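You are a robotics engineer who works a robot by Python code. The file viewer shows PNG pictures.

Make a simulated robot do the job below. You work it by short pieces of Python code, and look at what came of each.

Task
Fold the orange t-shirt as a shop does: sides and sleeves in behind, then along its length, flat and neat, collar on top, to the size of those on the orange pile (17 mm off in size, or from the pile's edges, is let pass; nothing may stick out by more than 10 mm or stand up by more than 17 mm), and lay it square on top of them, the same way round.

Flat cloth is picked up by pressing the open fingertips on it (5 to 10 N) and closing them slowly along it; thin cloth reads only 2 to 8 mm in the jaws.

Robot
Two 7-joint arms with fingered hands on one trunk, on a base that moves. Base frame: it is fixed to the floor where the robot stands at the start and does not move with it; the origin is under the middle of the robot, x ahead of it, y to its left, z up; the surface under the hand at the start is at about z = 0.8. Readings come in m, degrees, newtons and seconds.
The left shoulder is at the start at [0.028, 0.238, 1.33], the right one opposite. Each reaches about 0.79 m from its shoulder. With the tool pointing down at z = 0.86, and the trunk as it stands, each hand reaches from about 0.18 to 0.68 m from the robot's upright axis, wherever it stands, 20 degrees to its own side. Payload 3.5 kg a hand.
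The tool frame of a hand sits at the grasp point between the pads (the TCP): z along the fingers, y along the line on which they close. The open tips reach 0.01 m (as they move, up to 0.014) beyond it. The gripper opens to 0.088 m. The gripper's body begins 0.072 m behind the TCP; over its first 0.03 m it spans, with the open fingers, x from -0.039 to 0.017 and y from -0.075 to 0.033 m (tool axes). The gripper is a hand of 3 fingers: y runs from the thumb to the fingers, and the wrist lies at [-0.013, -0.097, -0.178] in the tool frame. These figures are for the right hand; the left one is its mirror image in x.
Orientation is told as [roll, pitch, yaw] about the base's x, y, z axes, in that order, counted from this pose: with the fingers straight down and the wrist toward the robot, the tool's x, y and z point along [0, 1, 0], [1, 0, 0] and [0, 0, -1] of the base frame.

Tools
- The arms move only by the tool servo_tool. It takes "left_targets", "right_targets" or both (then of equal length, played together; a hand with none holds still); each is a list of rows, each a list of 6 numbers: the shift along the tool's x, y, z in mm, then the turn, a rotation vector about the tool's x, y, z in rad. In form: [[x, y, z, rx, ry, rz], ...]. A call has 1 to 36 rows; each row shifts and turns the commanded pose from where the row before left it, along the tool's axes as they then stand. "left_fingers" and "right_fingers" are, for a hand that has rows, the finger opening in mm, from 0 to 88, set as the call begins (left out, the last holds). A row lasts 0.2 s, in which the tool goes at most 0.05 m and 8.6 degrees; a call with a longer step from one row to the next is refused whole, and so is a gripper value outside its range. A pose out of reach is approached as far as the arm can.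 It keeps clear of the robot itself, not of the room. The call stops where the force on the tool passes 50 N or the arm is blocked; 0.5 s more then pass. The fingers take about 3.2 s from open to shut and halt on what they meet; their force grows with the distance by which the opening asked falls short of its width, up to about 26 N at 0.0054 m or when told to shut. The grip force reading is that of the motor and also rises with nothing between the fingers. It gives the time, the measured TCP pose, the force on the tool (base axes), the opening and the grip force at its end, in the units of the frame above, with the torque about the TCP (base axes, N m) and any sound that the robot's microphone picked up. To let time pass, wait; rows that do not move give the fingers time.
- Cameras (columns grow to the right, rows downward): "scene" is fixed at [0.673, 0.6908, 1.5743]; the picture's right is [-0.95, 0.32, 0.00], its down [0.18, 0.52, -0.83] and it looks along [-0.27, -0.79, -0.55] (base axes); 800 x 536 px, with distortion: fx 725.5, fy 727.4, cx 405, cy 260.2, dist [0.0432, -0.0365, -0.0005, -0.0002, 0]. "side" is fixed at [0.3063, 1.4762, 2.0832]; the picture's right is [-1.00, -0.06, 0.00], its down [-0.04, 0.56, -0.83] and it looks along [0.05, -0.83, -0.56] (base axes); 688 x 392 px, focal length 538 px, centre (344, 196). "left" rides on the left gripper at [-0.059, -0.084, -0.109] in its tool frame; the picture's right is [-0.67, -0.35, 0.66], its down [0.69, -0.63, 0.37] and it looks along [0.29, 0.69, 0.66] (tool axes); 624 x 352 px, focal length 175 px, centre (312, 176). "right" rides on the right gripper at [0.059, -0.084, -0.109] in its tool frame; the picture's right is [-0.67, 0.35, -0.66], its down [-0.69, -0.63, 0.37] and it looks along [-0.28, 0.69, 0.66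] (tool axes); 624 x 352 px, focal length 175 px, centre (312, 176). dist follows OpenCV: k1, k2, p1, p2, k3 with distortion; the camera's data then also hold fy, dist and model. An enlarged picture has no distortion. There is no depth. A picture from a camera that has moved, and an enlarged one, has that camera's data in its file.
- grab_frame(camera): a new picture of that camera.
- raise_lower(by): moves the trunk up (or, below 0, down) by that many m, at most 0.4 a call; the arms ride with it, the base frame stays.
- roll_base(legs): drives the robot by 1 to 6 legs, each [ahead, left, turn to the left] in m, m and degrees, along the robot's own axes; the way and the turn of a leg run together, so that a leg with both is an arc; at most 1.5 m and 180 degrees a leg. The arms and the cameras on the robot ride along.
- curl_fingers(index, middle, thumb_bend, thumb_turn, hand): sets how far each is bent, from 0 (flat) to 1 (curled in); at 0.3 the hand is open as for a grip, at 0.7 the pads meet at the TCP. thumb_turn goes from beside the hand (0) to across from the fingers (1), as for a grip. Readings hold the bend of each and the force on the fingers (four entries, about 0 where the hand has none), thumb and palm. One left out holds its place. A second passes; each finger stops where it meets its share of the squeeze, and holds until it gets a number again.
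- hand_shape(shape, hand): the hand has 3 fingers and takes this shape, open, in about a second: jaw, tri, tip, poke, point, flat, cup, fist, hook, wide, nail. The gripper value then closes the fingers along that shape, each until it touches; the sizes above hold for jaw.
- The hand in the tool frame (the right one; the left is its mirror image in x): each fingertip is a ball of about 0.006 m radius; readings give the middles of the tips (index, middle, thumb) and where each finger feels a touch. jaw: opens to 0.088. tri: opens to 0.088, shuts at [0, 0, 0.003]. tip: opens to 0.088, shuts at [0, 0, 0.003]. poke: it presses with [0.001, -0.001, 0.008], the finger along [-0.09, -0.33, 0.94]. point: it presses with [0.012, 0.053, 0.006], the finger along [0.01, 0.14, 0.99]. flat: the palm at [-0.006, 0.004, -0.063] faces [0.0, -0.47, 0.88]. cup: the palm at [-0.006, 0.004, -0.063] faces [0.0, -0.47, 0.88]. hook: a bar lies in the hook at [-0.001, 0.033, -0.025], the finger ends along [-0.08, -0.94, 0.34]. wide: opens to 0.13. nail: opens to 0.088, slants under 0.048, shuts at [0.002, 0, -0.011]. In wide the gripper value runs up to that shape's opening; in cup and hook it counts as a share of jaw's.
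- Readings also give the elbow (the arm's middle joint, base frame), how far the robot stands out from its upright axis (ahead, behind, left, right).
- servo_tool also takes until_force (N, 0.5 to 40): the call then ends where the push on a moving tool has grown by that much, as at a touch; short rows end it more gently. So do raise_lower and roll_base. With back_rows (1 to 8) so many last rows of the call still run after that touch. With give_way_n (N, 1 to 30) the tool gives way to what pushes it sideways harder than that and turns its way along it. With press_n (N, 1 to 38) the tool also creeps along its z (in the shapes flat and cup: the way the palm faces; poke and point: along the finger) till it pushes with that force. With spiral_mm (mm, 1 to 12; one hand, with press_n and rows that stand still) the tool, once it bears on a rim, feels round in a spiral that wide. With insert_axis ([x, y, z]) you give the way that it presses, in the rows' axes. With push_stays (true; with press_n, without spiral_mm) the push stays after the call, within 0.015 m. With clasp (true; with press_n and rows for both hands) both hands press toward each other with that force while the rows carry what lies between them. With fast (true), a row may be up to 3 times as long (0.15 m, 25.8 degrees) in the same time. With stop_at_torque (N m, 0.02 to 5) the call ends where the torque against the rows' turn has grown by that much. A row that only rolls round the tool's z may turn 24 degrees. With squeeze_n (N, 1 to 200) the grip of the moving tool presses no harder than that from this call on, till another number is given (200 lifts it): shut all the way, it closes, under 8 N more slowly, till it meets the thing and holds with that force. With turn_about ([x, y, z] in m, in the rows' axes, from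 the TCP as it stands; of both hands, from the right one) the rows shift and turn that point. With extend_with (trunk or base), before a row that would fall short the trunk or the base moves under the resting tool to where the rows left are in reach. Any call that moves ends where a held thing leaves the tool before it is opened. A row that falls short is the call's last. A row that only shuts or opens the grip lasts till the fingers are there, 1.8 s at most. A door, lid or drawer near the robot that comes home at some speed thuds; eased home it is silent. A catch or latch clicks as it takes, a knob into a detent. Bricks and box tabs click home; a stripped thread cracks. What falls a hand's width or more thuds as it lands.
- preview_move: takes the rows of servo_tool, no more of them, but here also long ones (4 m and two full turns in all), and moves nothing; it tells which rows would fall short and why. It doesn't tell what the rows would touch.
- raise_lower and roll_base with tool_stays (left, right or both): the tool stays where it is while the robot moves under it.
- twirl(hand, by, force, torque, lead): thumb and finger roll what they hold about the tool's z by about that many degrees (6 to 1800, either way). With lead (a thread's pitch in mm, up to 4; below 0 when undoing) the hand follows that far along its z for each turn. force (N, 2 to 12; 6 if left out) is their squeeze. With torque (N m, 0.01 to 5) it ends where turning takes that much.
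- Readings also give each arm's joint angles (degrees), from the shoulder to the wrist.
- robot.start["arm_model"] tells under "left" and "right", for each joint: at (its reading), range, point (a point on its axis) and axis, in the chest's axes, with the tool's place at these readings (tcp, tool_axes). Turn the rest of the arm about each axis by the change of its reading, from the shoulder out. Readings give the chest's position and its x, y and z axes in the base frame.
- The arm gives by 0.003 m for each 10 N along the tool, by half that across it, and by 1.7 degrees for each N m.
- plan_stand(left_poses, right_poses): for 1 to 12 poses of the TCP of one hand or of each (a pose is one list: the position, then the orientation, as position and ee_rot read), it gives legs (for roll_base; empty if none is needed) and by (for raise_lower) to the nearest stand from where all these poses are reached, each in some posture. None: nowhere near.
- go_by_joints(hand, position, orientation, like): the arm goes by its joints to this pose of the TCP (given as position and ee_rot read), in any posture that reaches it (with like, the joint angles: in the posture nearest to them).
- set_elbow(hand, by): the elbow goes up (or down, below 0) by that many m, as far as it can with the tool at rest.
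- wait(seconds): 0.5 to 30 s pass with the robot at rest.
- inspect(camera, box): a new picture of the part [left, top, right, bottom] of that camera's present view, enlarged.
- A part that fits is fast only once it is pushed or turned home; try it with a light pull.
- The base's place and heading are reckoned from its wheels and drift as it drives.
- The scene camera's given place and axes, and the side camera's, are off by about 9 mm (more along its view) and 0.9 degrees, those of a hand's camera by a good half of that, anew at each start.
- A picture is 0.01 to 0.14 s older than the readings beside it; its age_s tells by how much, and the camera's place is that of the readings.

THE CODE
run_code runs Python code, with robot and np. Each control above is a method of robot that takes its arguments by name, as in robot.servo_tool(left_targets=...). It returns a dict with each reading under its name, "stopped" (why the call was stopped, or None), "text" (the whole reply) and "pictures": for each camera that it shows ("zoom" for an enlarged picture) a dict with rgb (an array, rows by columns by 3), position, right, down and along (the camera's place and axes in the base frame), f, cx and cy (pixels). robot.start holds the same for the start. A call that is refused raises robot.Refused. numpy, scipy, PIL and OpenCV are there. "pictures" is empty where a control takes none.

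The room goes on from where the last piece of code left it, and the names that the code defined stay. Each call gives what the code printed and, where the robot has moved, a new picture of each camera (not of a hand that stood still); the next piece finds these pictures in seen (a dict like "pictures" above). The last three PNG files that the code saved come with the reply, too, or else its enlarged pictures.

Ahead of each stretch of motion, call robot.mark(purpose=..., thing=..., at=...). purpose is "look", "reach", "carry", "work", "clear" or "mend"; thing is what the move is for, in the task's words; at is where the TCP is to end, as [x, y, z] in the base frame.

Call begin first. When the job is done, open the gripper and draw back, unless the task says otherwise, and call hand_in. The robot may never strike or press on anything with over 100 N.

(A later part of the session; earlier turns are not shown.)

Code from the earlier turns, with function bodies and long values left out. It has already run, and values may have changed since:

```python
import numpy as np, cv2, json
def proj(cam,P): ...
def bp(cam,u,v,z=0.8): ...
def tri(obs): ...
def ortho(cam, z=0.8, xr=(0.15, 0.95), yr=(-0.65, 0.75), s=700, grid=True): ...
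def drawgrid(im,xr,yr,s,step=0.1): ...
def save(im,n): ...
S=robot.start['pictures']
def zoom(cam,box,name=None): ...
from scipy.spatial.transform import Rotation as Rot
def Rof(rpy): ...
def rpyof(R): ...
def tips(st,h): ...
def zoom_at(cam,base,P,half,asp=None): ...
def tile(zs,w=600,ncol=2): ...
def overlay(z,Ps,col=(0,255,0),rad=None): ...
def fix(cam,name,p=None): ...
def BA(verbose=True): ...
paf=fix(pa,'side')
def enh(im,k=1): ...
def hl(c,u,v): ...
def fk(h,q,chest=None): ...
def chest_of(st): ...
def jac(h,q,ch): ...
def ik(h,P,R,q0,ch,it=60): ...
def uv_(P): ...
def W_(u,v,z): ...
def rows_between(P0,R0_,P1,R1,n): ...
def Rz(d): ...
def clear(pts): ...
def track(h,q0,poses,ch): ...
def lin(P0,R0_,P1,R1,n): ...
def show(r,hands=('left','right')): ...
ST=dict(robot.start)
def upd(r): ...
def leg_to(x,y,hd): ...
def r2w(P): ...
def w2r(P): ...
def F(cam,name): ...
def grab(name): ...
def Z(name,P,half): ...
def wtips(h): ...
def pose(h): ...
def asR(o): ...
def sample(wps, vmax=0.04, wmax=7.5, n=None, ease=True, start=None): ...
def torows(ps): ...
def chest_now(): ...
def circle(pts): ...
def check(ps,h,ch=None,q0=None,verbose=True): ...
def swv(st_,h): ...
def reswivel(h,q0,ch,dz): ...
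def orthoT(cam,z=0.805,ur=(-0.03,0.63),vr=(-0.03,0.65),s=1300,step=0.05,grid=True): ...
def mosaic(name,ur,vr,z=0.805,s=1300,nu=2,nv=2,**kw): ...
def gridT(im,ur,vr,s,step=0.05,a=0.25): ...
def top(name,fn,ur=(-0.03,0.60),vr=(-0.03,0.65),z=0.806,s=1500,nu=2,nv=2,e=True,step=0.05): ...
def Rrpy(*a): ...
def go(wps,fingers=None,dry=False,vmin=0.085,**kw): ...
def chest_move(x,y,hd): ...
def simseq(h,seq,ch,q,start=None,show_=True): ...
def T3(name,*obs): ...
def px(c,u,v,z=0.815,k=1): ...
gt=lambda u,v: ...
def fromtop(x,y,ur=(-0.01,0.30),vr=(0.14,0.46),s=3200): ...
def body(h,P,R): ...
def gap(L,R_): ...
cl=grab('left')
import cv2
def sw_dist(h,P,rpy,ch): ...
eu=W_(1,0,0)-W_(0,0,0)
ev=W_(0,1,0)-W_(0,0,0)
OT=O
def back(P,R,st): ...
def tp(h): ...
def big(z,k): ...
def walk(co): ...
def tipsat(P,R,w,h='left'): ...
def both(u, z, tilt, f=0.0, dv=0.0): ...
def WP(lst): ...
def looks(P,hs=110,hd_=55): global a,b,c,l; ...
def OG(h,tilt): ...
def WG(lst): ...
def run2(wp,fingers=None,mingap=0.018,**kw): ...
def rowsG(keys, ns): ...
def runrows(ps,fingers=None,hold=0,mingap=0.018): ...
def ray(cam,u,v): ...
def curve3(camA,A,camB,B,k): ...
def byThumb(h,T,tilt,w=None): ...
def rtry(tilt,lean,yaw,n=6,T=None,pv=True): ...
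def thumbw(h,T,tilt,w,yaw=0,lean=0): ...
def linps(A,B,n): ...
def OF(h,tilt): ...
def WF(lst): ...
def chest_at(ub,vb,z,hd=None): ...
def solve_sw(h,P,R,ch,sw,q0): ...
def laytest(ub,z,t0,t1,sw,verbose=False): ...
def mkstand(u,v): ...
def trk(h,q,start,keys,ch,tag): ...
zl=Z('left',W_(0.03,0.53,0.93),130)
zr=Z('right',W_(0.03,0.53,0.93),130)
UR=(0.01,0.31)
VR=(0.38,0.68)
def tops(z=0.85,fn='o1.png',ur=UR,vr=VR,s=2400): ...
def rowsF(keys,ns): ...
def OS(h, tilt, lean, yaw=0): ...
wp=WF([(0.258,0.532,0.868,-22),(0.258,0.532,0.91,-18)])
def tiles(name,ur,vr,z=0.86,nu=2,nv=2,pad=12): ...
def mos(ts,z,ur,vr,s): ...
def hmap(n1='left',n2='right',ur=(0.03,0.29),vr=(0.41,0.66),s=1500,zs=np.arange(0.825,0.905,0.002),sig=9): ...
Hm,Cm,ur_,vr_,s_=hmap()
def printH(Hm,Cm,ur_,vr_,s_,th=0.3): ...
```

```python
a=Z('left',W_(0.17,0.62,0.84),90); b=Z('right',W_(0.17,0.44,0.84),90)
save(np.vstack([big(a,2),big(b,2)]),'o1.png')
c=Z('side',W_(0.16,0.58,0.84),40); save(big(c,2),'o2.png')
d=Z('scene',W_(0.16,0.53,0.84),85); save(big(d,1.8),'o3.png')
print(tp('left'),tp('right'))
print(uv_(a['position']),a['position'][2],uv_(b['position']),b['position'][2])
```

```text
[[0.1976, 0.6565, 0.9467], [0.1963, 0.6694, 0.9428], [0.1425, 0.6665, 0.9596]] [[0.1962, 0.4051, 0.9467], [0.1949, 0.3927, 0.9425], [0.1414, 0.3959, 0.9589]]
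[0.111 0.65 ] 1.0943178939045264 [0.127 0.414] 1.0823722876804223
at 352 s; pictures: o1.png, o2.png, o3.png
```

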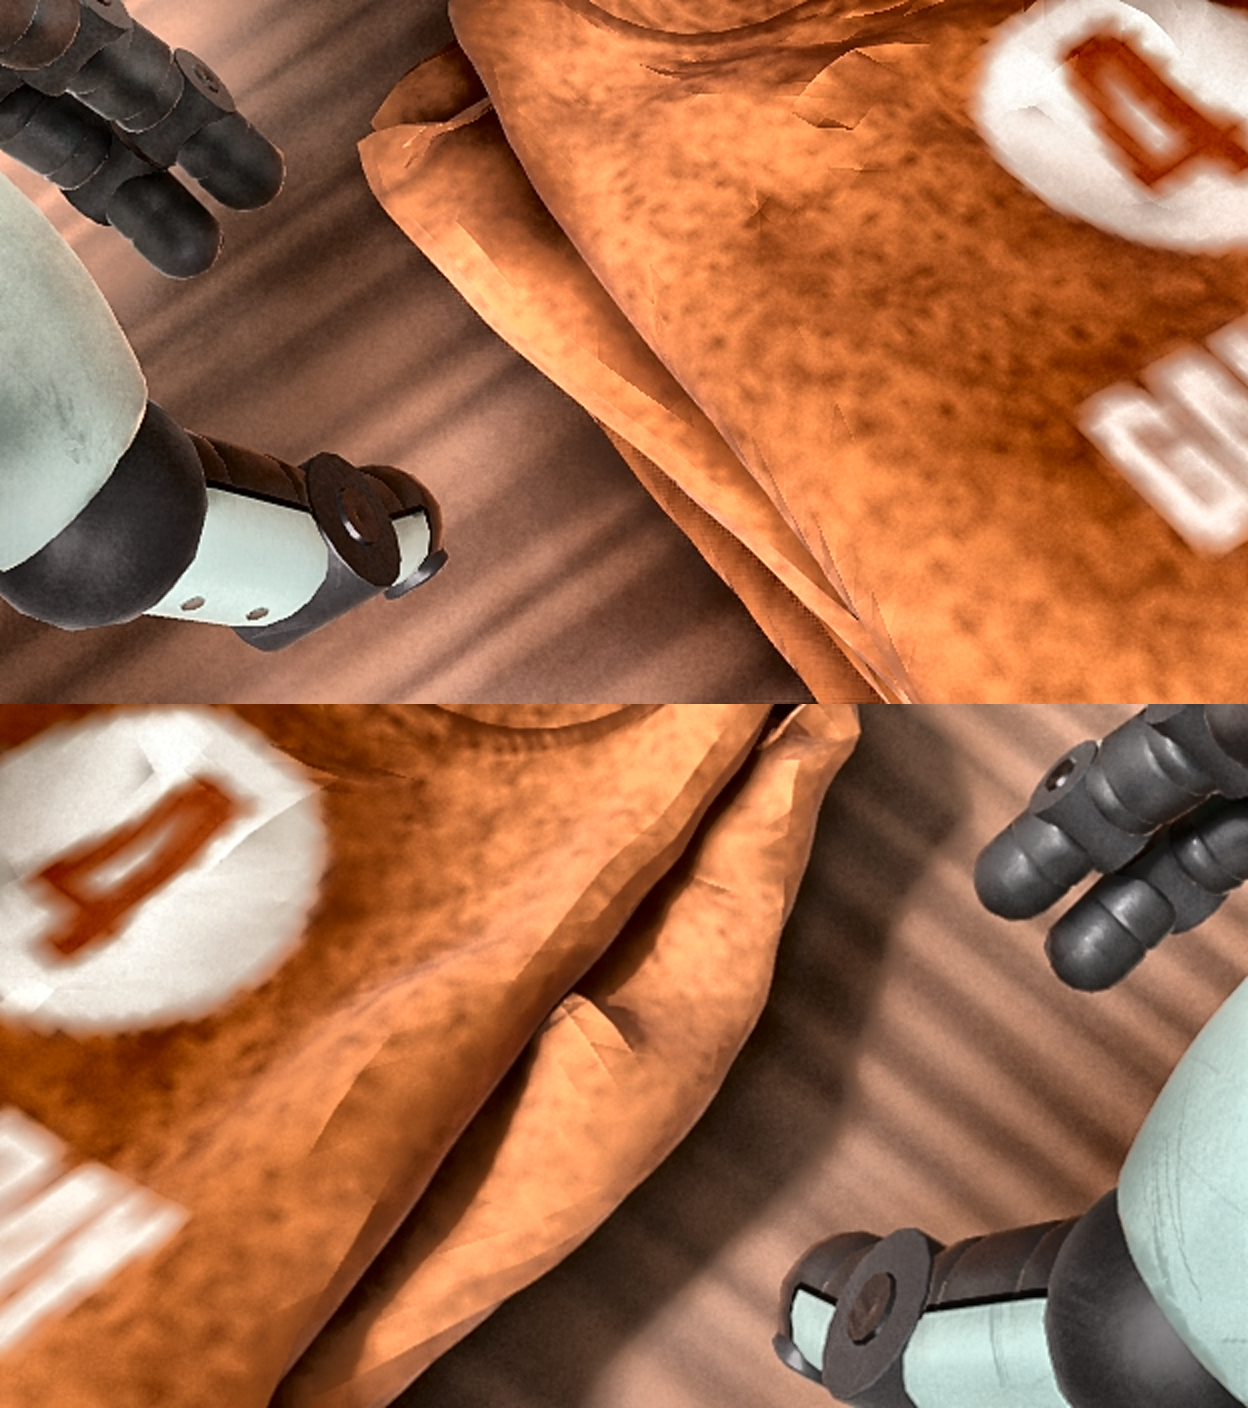

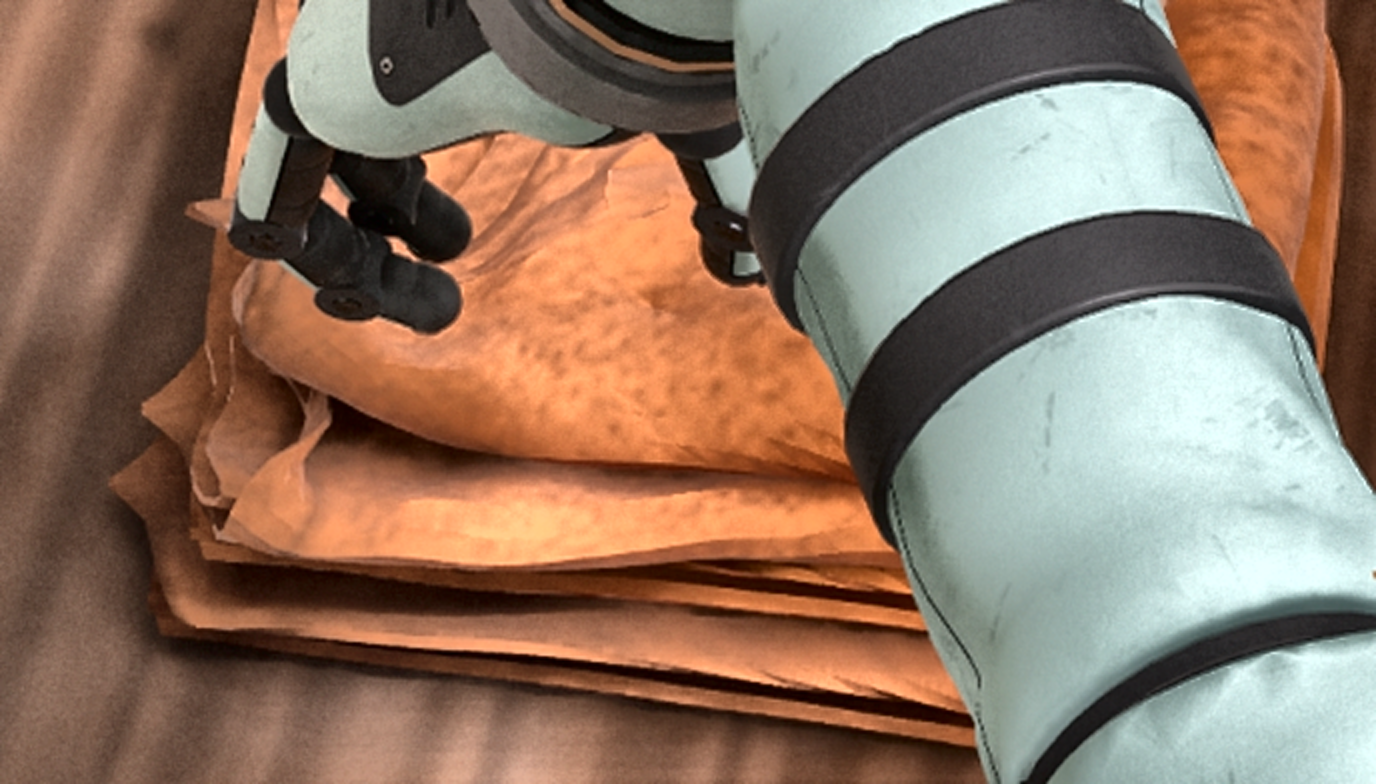

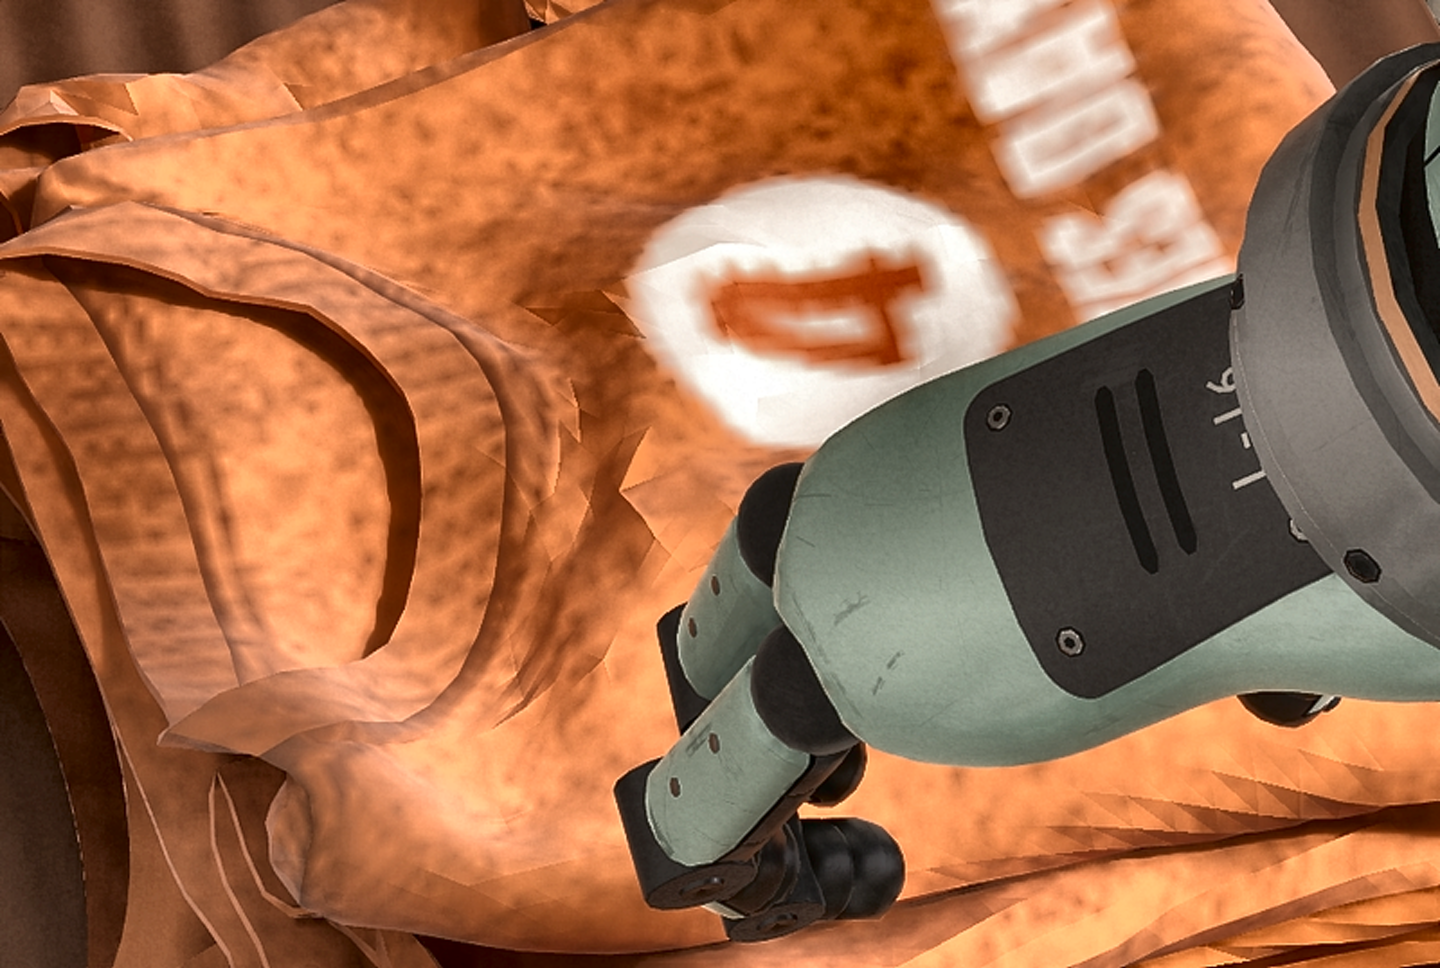

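```python
import glob
for k_ in ['pa','pb','pc','paf','sc1','sc3','hl1','hl2','hr2','zl','zr','zs','zl_','zr_','zs__','sc1_','h1','h2','h3','hL','hR','hL2','hLf','hRf','hR3','sl','sr','ss','slr','pz','b0','l0','cs','cd','cl','cr']:
    c_=globals()[k_]
    try:
        uv,zz=proj(c_,np.array([W_(0.15,0.62,0.82),W_(0.15,0.44,0.82)])); H_,W__=c_['rgb'].shape[:2]
        ins=[(0<p_[0]<W__ and 0<p_[1]<H_ and z_>0) for p_,z_ in zip(uv,zz)]
        print(k_,'raw' in c_,uv_(c_['position']),round(c_['position'][2],3),round(c_['f']),ins)
    except Exception as ex: print(k_,ex)
print(len(glob.glob('pics/*')),sorted(glob.glob('pics/*'))[:5])
```

```text
pa False [-0.043  1.843] 2.083 3518 [np.True_, np.True_]
pb False [0.209 0.376] 1.217 634 [np.False_, np.True_]
pc False [0.114 0.176] 1.223 513 [np.False_, np.False_]
paf True [-0.042  1.837] 2.082 3518 [np.True_, np.True_]
sc1 False [0.39  1.093] 1.574 2451 [np.False_, np.False_]
sc3 False [0.39  1.093] 1.574 2427 [np.False_, np.True_]
hl1 False [0.209 0.376] 1.217 1043 [np.False_, np.False_]
hl2 False [0.209 0.376] 1.217 1043 [np.False_, np.False_]
hr2 False [0.114 0.176] 1.223 1043 [np.False_, np.False_]
zl True [-0.087  0.597] 1.137 419 [np.True_, np.True_]
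zr True [-0.067  0.513] 1.125 419 [np.True_, np.True_]
zs False [-0.043  1.843] 2.083 3838 [np.False_, np.False_]
zl_ True [0.203 0.377] 1.217 385 [np.False_, np.False_]
zr_ True [0.128 0.173] 1.216 535 [np.False_, np.False_]
zs__ True [-0.042  1.837] 2.082 3838 [np.False_, np.False_]
sc1_ True [0.394 1.099] 1.58 2451 [np.False_, np.False_]
h1 True [0.394 1.099] 1.58 957 [np.False_, np.False_]
h2 True [0.394 1.099] 1.58 1941 [np.False_, np.False_]
h3 True [-0.042  1.837] 2.082 1362 [np.False_, np.False_]
hL True [0.228 0.374] 1.303 175 [np.False_, np.False_]
hR True [0.257 0.212] 1.322 175 [np.False_, np.False_]
hL2 True [0.235 0.521] 1.232 496 [np.False_, np.False_]
hLf True [0.151 0.433] 1.368 175 [np.False_, np.False_]
hRf True [0.167 0.214] 1.221 175 [np.False_, np.False_]
hR3 True [0.187 0.279] 1.213 496 [np.False_, np.False_]
sl True [-0.003  0.391] 1.069 839 [np.False_, np.True_]
sr True [0.033 0.219] 1.062 832 [np.False_, np.False_]
ss True [0.394 1.099] 1.58 4333 [np.False_, np.False_]
slr True [-0.003  0.391] 1.069 727 [np.False_, np.False_]
pz True [0.394 1.099] 1.58 2239 [np.False_, np.True_]
b0 True [-0.204  0.225] 0.856 218 [np.False_, np.True_]
l0 True [-0.225  0.311] 0.831 218 [np.False_, np.True_]
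cs True [0.394 1.099] 1.58 726 [np.False_, np.True_]
cd True [-0.042  1.837] 2.082 538 [np.True_, np.True_]
cl True [0.108 0.543] 1.052 175 [np.False_, np.True_]
cr True [0.21  0.258] 1.042 175 [np.False_, np.False_]
2936 ['pics/000_left.json', 'pics/000_left.png', 'pics/000_right.json', 'pics/000_right.png', 'pics/000_scene.json']
at 352 s; pictures: none, as the robot has not moved
```

```python
ims=[]
for c_ in (zl,zr,paf,cl):
    im=orthoT(c_,0.825,UR,VR,2400,grid=False); im=cv2.addWeighted(im,0.4,enh(im),0.6,0); ims.append(gridT(im,UR,VR,2400,0.02))
save(np.vstack([np.hstack(ims[:2]),np.hstack(ims[2:])]),'o1.png')
print(open('pics/000_left.json').read())
print(UR,VR)
```

```text
{"position": [0.4303, -0.0075, 1.2171], "right": [-0.3507, -0.6699, -0.6543], "down": [-0.6289, 0.6863, -0.3656], "along": [0.694, 0.2833, -0.6619], "f": 174.8, "cx": 312.0, "cy": 176.0, "age_s": 0.05}
(0.01, 0.31) (0.38, 0.68)
at 352 s; pictures: o1.png
```

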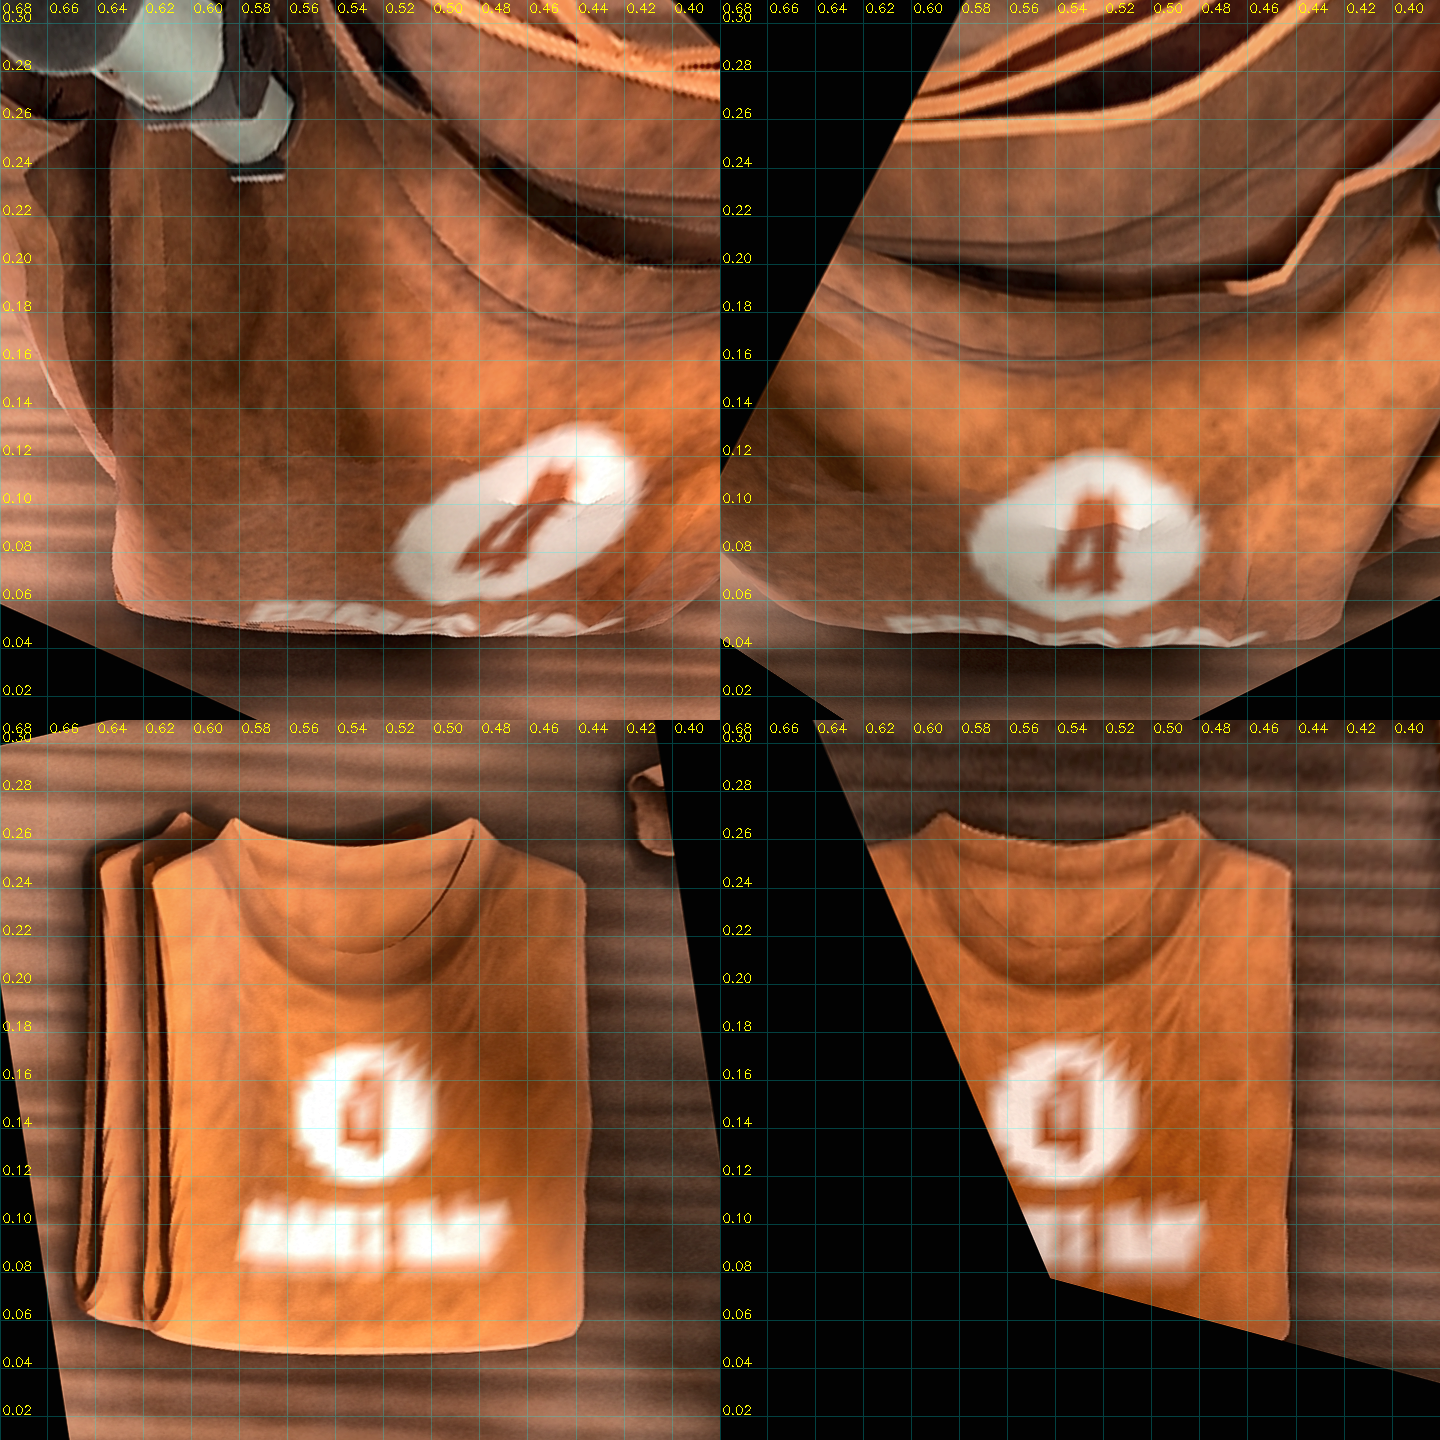

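```python
def OY(h,yaw,pitch,roll=0):
    # flat hand: fingers point 'yaw' inward from +u, 'pitch' below the horizontal; roll>0 lifts the camera side
    sg=-1 if h=='left' else 1
    R=OT(sg*yaw,0); R=Rot.from_rotvec(R[:,0]*np.radians(pitch-28)).as_matrix()@R
    d=R@np.array([0,0.883,0.469]); 
    return Rot.from_rotvec(d*np.radians(sg*roll)).as_matrix()@R
R_=OY('right',70,30,10); print(R_@np.array([0,0.883,0.469]), R_[:,0]); R_=OY('left',70,30,10); print(R_@np.array([0,0.883,0.469]), -R_[:,0])
TIPF=np.array([0.0,0.089,-0.016])
def PF(h,u,v,z,R,tip=None):
    t=(TIPF if tip is None else tip)*np.array([1 if h=='right' else -1,1,1]); return (W_(u,v,z)-R@t,R)
ch=chest_now()
for yaw_ in (45,60,75,90):
    for pit in (25,40):
        print(yaw_,pit)
        for h,u_,v0,v1 in (('left',0.21,0.655,0.59),('right',0.165,0.41,0.475)):
            R_=OY(h,yaw_,pit)
            trk(h,ST[h+'_joint angles'],pose(h),[PF(h,u_,v0,0.87,R_),PF(h,u_,v1,0.843,R_)],ch,'')
```

```text
[ 0.365  0.785 -0.5  ] [-0.856  0.494  0.15 ]
[ 0.225 -0.836 -0.5  ] [-0.929 -0.339  0.15 ]
45 25
    l [ 35.  47. -45. 112.  62. -65.  31.] err 0.000 lim 27 elv 0.961 sw -64
    r [ 11.  17. -15. 120.  60. -96.  14.] err 0.000 lim 20 elv 0.167 sw 21
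45 40
    l [ 48.  46. -50. 109.  78. -86.  42.] err 0.000 lim 30 elv 0.942 sw -68
    r [  24.   20.  -21.  118.   74. -121.   38.] err 0.000 lim 22 elv 0.161 sw 27
60 25
    l [ 37.  47. -41. 103.  82. -63.   1.] err 0.000 lim 30 elv 0.959 sw -64
    r [  16.   16.   -8.  112.   76. -103.   -3.] err 0.000 lim 28 elv 0.172 sw 19
60 40
    l [ 48.  46. -46. 102.  88. -84.  18.] err 0.000 lim 32 elv 0.940 sw -67
    r [  26.   20.  -15.  112.   82. -123.   20.] err 0.000 lim 30 elv 0.164 sw 26
75 25
    l [ 40.  43. -37.  90. 100. -73. -22.] err 0.000 lim 32 elv 0.939 sw -61
    r [  23.   16.   -4.  101.   89. -112.  -15.] err 0.000 lim 30 elv 0.176 sw 19
75 40
    l [ 50.  43. -44.  92.  98. -88.  -4.] err 0.000 lim 33 elv 0.926 sw -64
    r [  31.   19.  -12.  103.   90. -127.    5.] err 0.000 lim 32 elv 0.170 sw 24
90 25
    l [ 47.  37. -35.  75. 113. -87. -40.] err 0.000 lim 34 elv 0.907 sw -57
    r [  31.   16.   -3.   89.   99. -122.  -25.] err 0.000 lim 33 elv 0.183 sw 18
90 40
    l [ 54.  38. -42.  80. 106. -95. -23.] err 0.000 lim 35 elv 0.902 sw -62
    r [  36.   17.  -11.   93.   97. -133.   -9.] err 0.000 lim 27 elv 0.180 sw 23
at 352 s; pictures: none, as the robot has not moved
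```

```python
robot.mark(purpose='reach',thing='side edges of the lower half of the orange t-shirt',at=PF('left',0.21,0.675,0.875,OY('left',85,27))[0].round(3).tolist())
for h in ('left','right'):
    r=upd(robot.hand_shape(shape='flat',hand=h))
print(ST['left_fingertips'],ST['right_fingertips'],ST['left_bend'],ST['left_width'],ST['right_width'])
sd_=grab('side'); save(big(sd_,2),'o1.png')
save(np.vstack([big(grab('right'),1.8),big(grab('left'),1.8)]),'o2.png')
```

```text
[[-0.0099, 0.0811, -0.0203], [0.0083, 0.0887, -0.0163], [-0.0341, 0.0466, -0.0387]] [[0.0093, 0.0792, -0.018], [-0.0092, 0.0863, -0.014], [0.0384, 0.0446, -0.0381]] [0.0, 0.0, 0.7, 0.0] 0.0806 0.0806
at 354 s; pictures: scene, right, left, side, o1.png, o2.png
```

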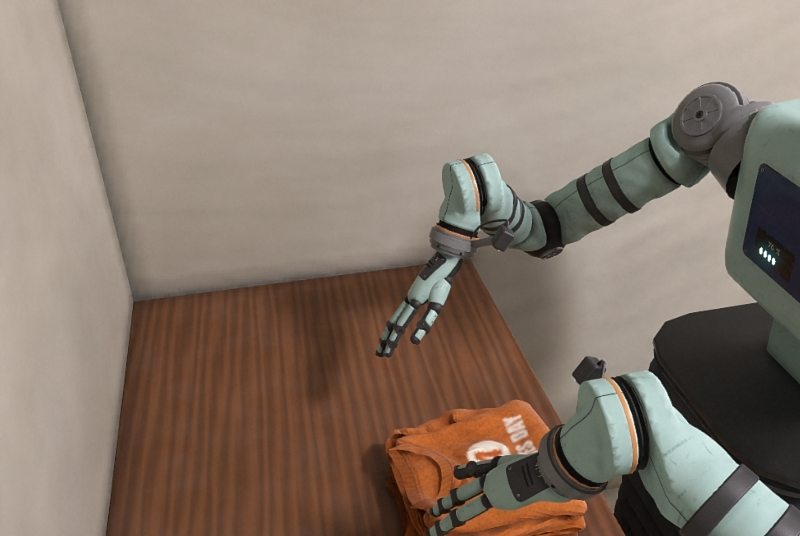

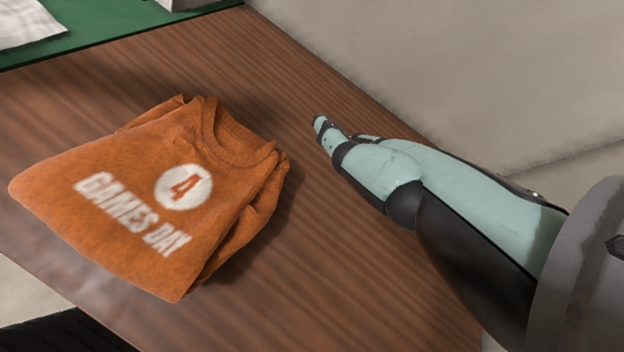

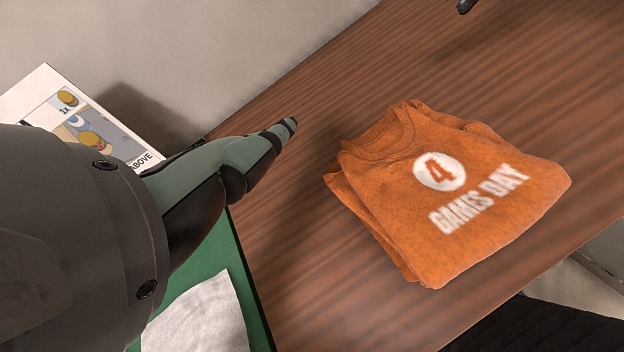

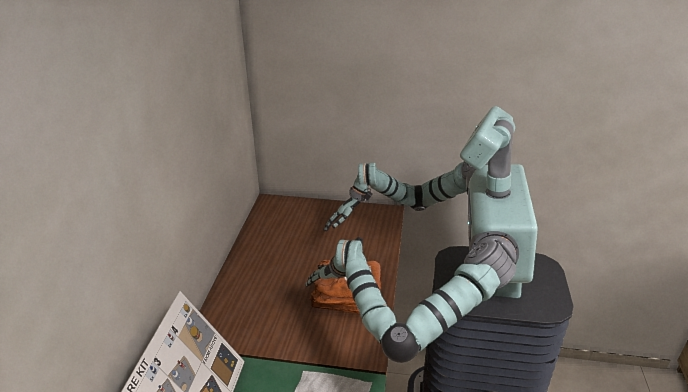

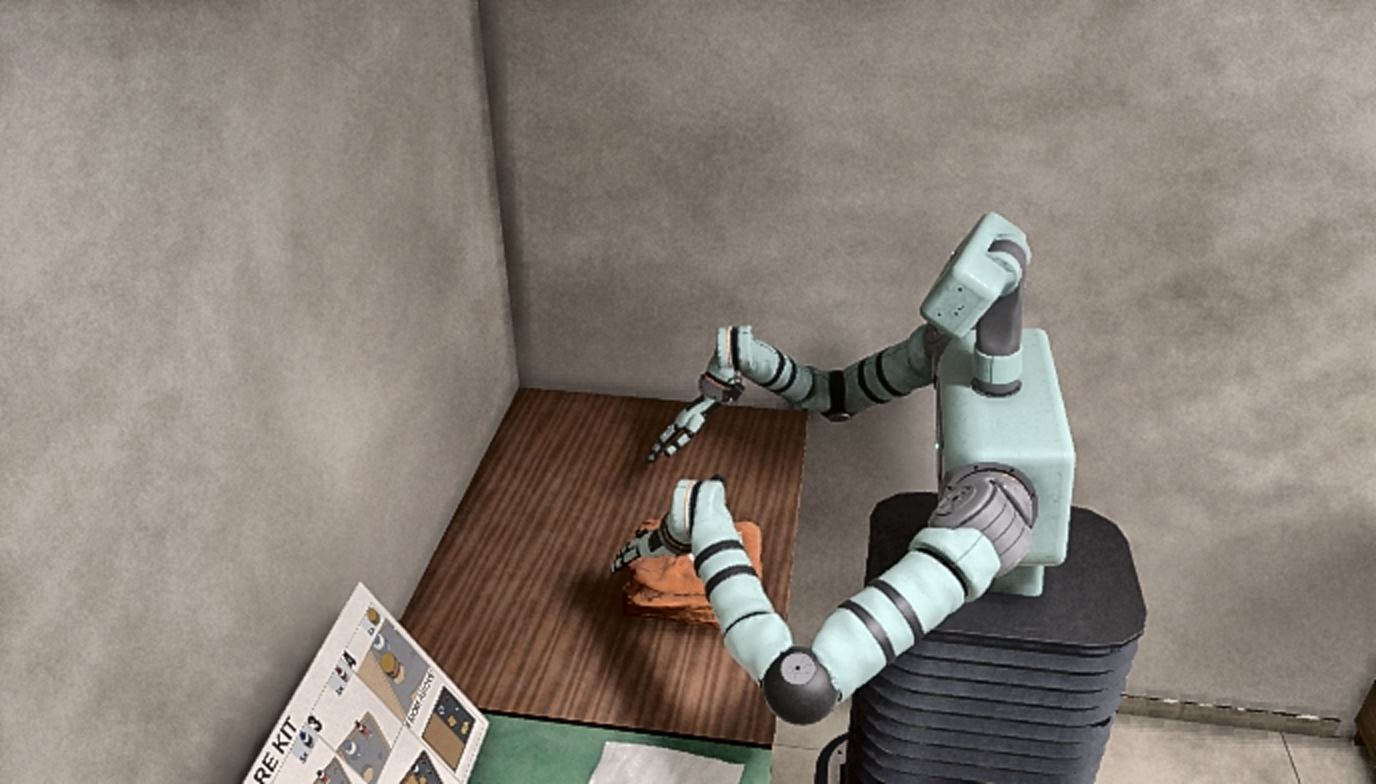

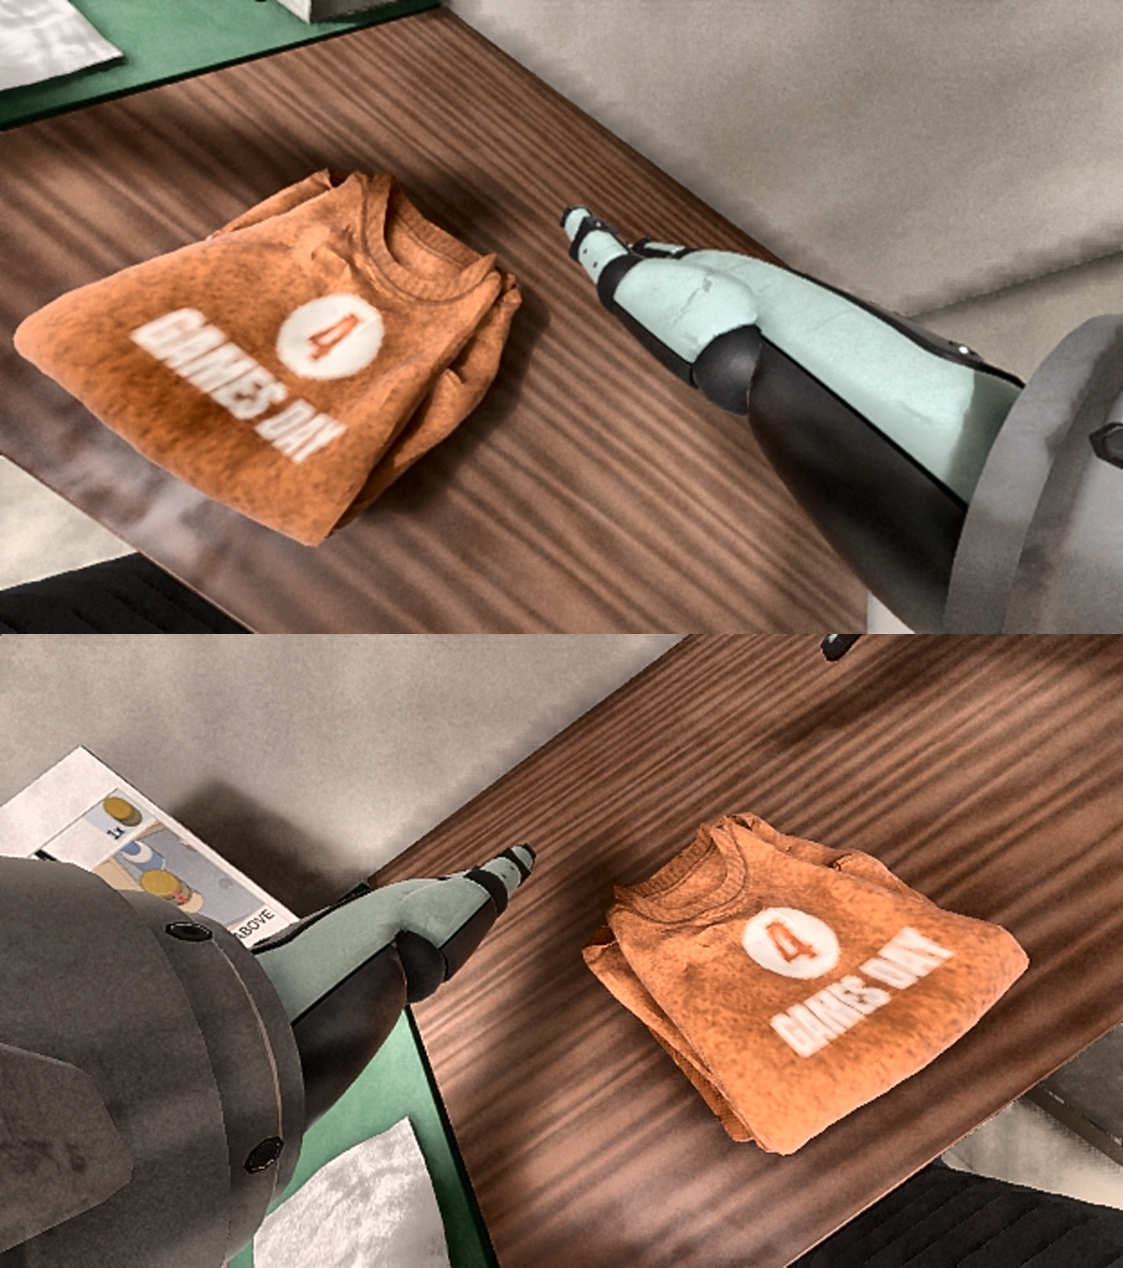

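```python
def ftips(h): return np.array(ST[h+'_fingertips'])
TIPS={h:ftips(h)[:2].mean(0) for h in ('left','right')}
def PF(h,u,v,z,R): return (W_(u,v,z)-R@TIPS[h],R)
def tipsof(h,PR): return [np.round(list(uv_(p_))+[p_[2]],3).tolist() for p_ in (PR[0]+ftips(h)@PR[1].T)]
RL=OY('left',88,26,-6); RR=OY('right',88,26,-6)
wp={'left':[PF('left',0.235,0.675,0.925,OY('left',50,33,0)),PF('left',0.208,0.672,0.872,RL)],
    'right':[PF('right',0.215,0.39,0.925,OY('right',50,33,0)),PF('right',0.165,0.39,0.872,RR)]}
sp=sample(wp,0.035,7.5)
for h in sp:
    for PR in sp[h][::3]+[sp[h][-1]]: print(h,tipsof(h,PR))
r=run2(wp,vmax=0.035)
print(tp('left'),tp('right'))
a=Z('left',W_(0.17,0.62,0.84),100); b=Z('right',W_(0.17,0.44,0.84),100)
save(np.vstack([big(a,2),big(b,2)]),'o1.png')
d=Z('scene',W_(0.16,0.53,0.84),100); save(big(d,1.8),'o3.png')
```

```text
left [[0.253, 0.654, 0.957], [0.26, 0.67, 0.946], [0.225, 0.64, 0.99]]
left [[0.248, 0.665, 0.955], [0.259, 0.679, 0.945], [0.214, 0.656, 0.984]]
left [[0.237, 0.673, 0.942], [0.253, 0.683, 0.936], [0.198, 0.674, 0.967]]
left [[0.221, 0.671, 0.923], [0.241, 0.675, 0.918], [0.183, 0.684, 0.943]]
left [[0.207, 0.672, 0.897], [0.227, 0.669, 0.894], [0.174, 0.699, 0.915]]
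left [[0.199, 0.676, 0.873], [0.217, 0.668, 0.871], [0.173, 0.711, 0.888]]
left [[0.199, 0.676, 0.873], [0.217, 0.668, 0.871], [0.173, 0.711, 0.888]]
right [[0.251, 0.408, 0.955], [0.257, 0.392, 0.944], [0.222, 0.427, 0.991]]
right [[0.241, 0.4, 0.954], [0.252, 0.385, 0.944], [0.206, 0.413, 0.986]]
right [[0.222, 0.394, 0.942], [0.238, 0.383, 0.935], [0.181, 0.396, 0.969]]
right [[0.2, 0.394, 0.923], [0.219, 0.389, 0.919], [0.157, 0.383, 0.945]]
right [[0.174, 0.39, 0.897], [0.193, 0.393, 0.894], [0.136, 0.364, 0.916]]
right [[0.156, 0.386, 0.873], [0.174, 0.394, 0.871], [0.125, 0.351, 0.889]]
right [[0.156, 0.386, 0.873], [0.174, 0.394, 0.871], [0.125, 0.351, 0.889]]
right rows 15 maxerr 0.0001 end q [  29.   25.    3.   93.  109. -126.  -27.] elbow [ 0.102 -0.175  0.93 ] min elbow v 0.166 worst-case v 0.044 swivel end 24
left rows 15 maxerr 0.0001 end q [ 44.  48. -32.  80. 118. -88. -46.] elbow [0.212 0.596 1.025] min elbow v 0.958 worst-case v 0.526 swivel end -63
gap 0.185 every row is in reach
t 358.3 stopped None base [-0.0706, 0.1899, -4.8] chest [-0.0623, 0.1892, 1.1717]
left [0.4619, 0.3695, 0.8511] [5.1, -2.0, -95.7] F [-0.1, -1.9, 2.2] w 0.0806 g 0.2 ff [0.0, 0.1, 0.1, 0.1, 0.1, 0.0] q [42.8, 48.1, -30.4, 81.5, 118.1, -88.8, -44.5] el [0.206, 0.595, 1.022] el_v 0.957
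right [0.3811, -0.0732, 0.8531] [-5.2, -1.7, 85.6] F [-0.2, -0.6, 1.0] w 0.0806 g 0.0 ff [0.1, 0.0, 0.1, 0.0, 0.0, 0.0] q [29.3, 24.4, 3.1, 93.8, 109.2, -127.6, -25.9] el [0.099, -0.176, 0.928] el_v 0.179
   left joints allow a turn about the tool's z of : [190.0, -200.0]
   right joints allow a turn about the tool's z of : [100.0, -200.0]
   stops so far : 1
[[0.1979, 0.6755, 0.8733], [0.2163, 0.6676, 0.8712], [0.1726, 0.7109, 0.8882]] [[0.1561, 0.3887, 0.8761], [0.1741, 0.3956, 0.8732], [0.13, 0.3533, 0.8894]]
at 358 s; pictures: scene, right, left, side, o1.png, o3.png
```

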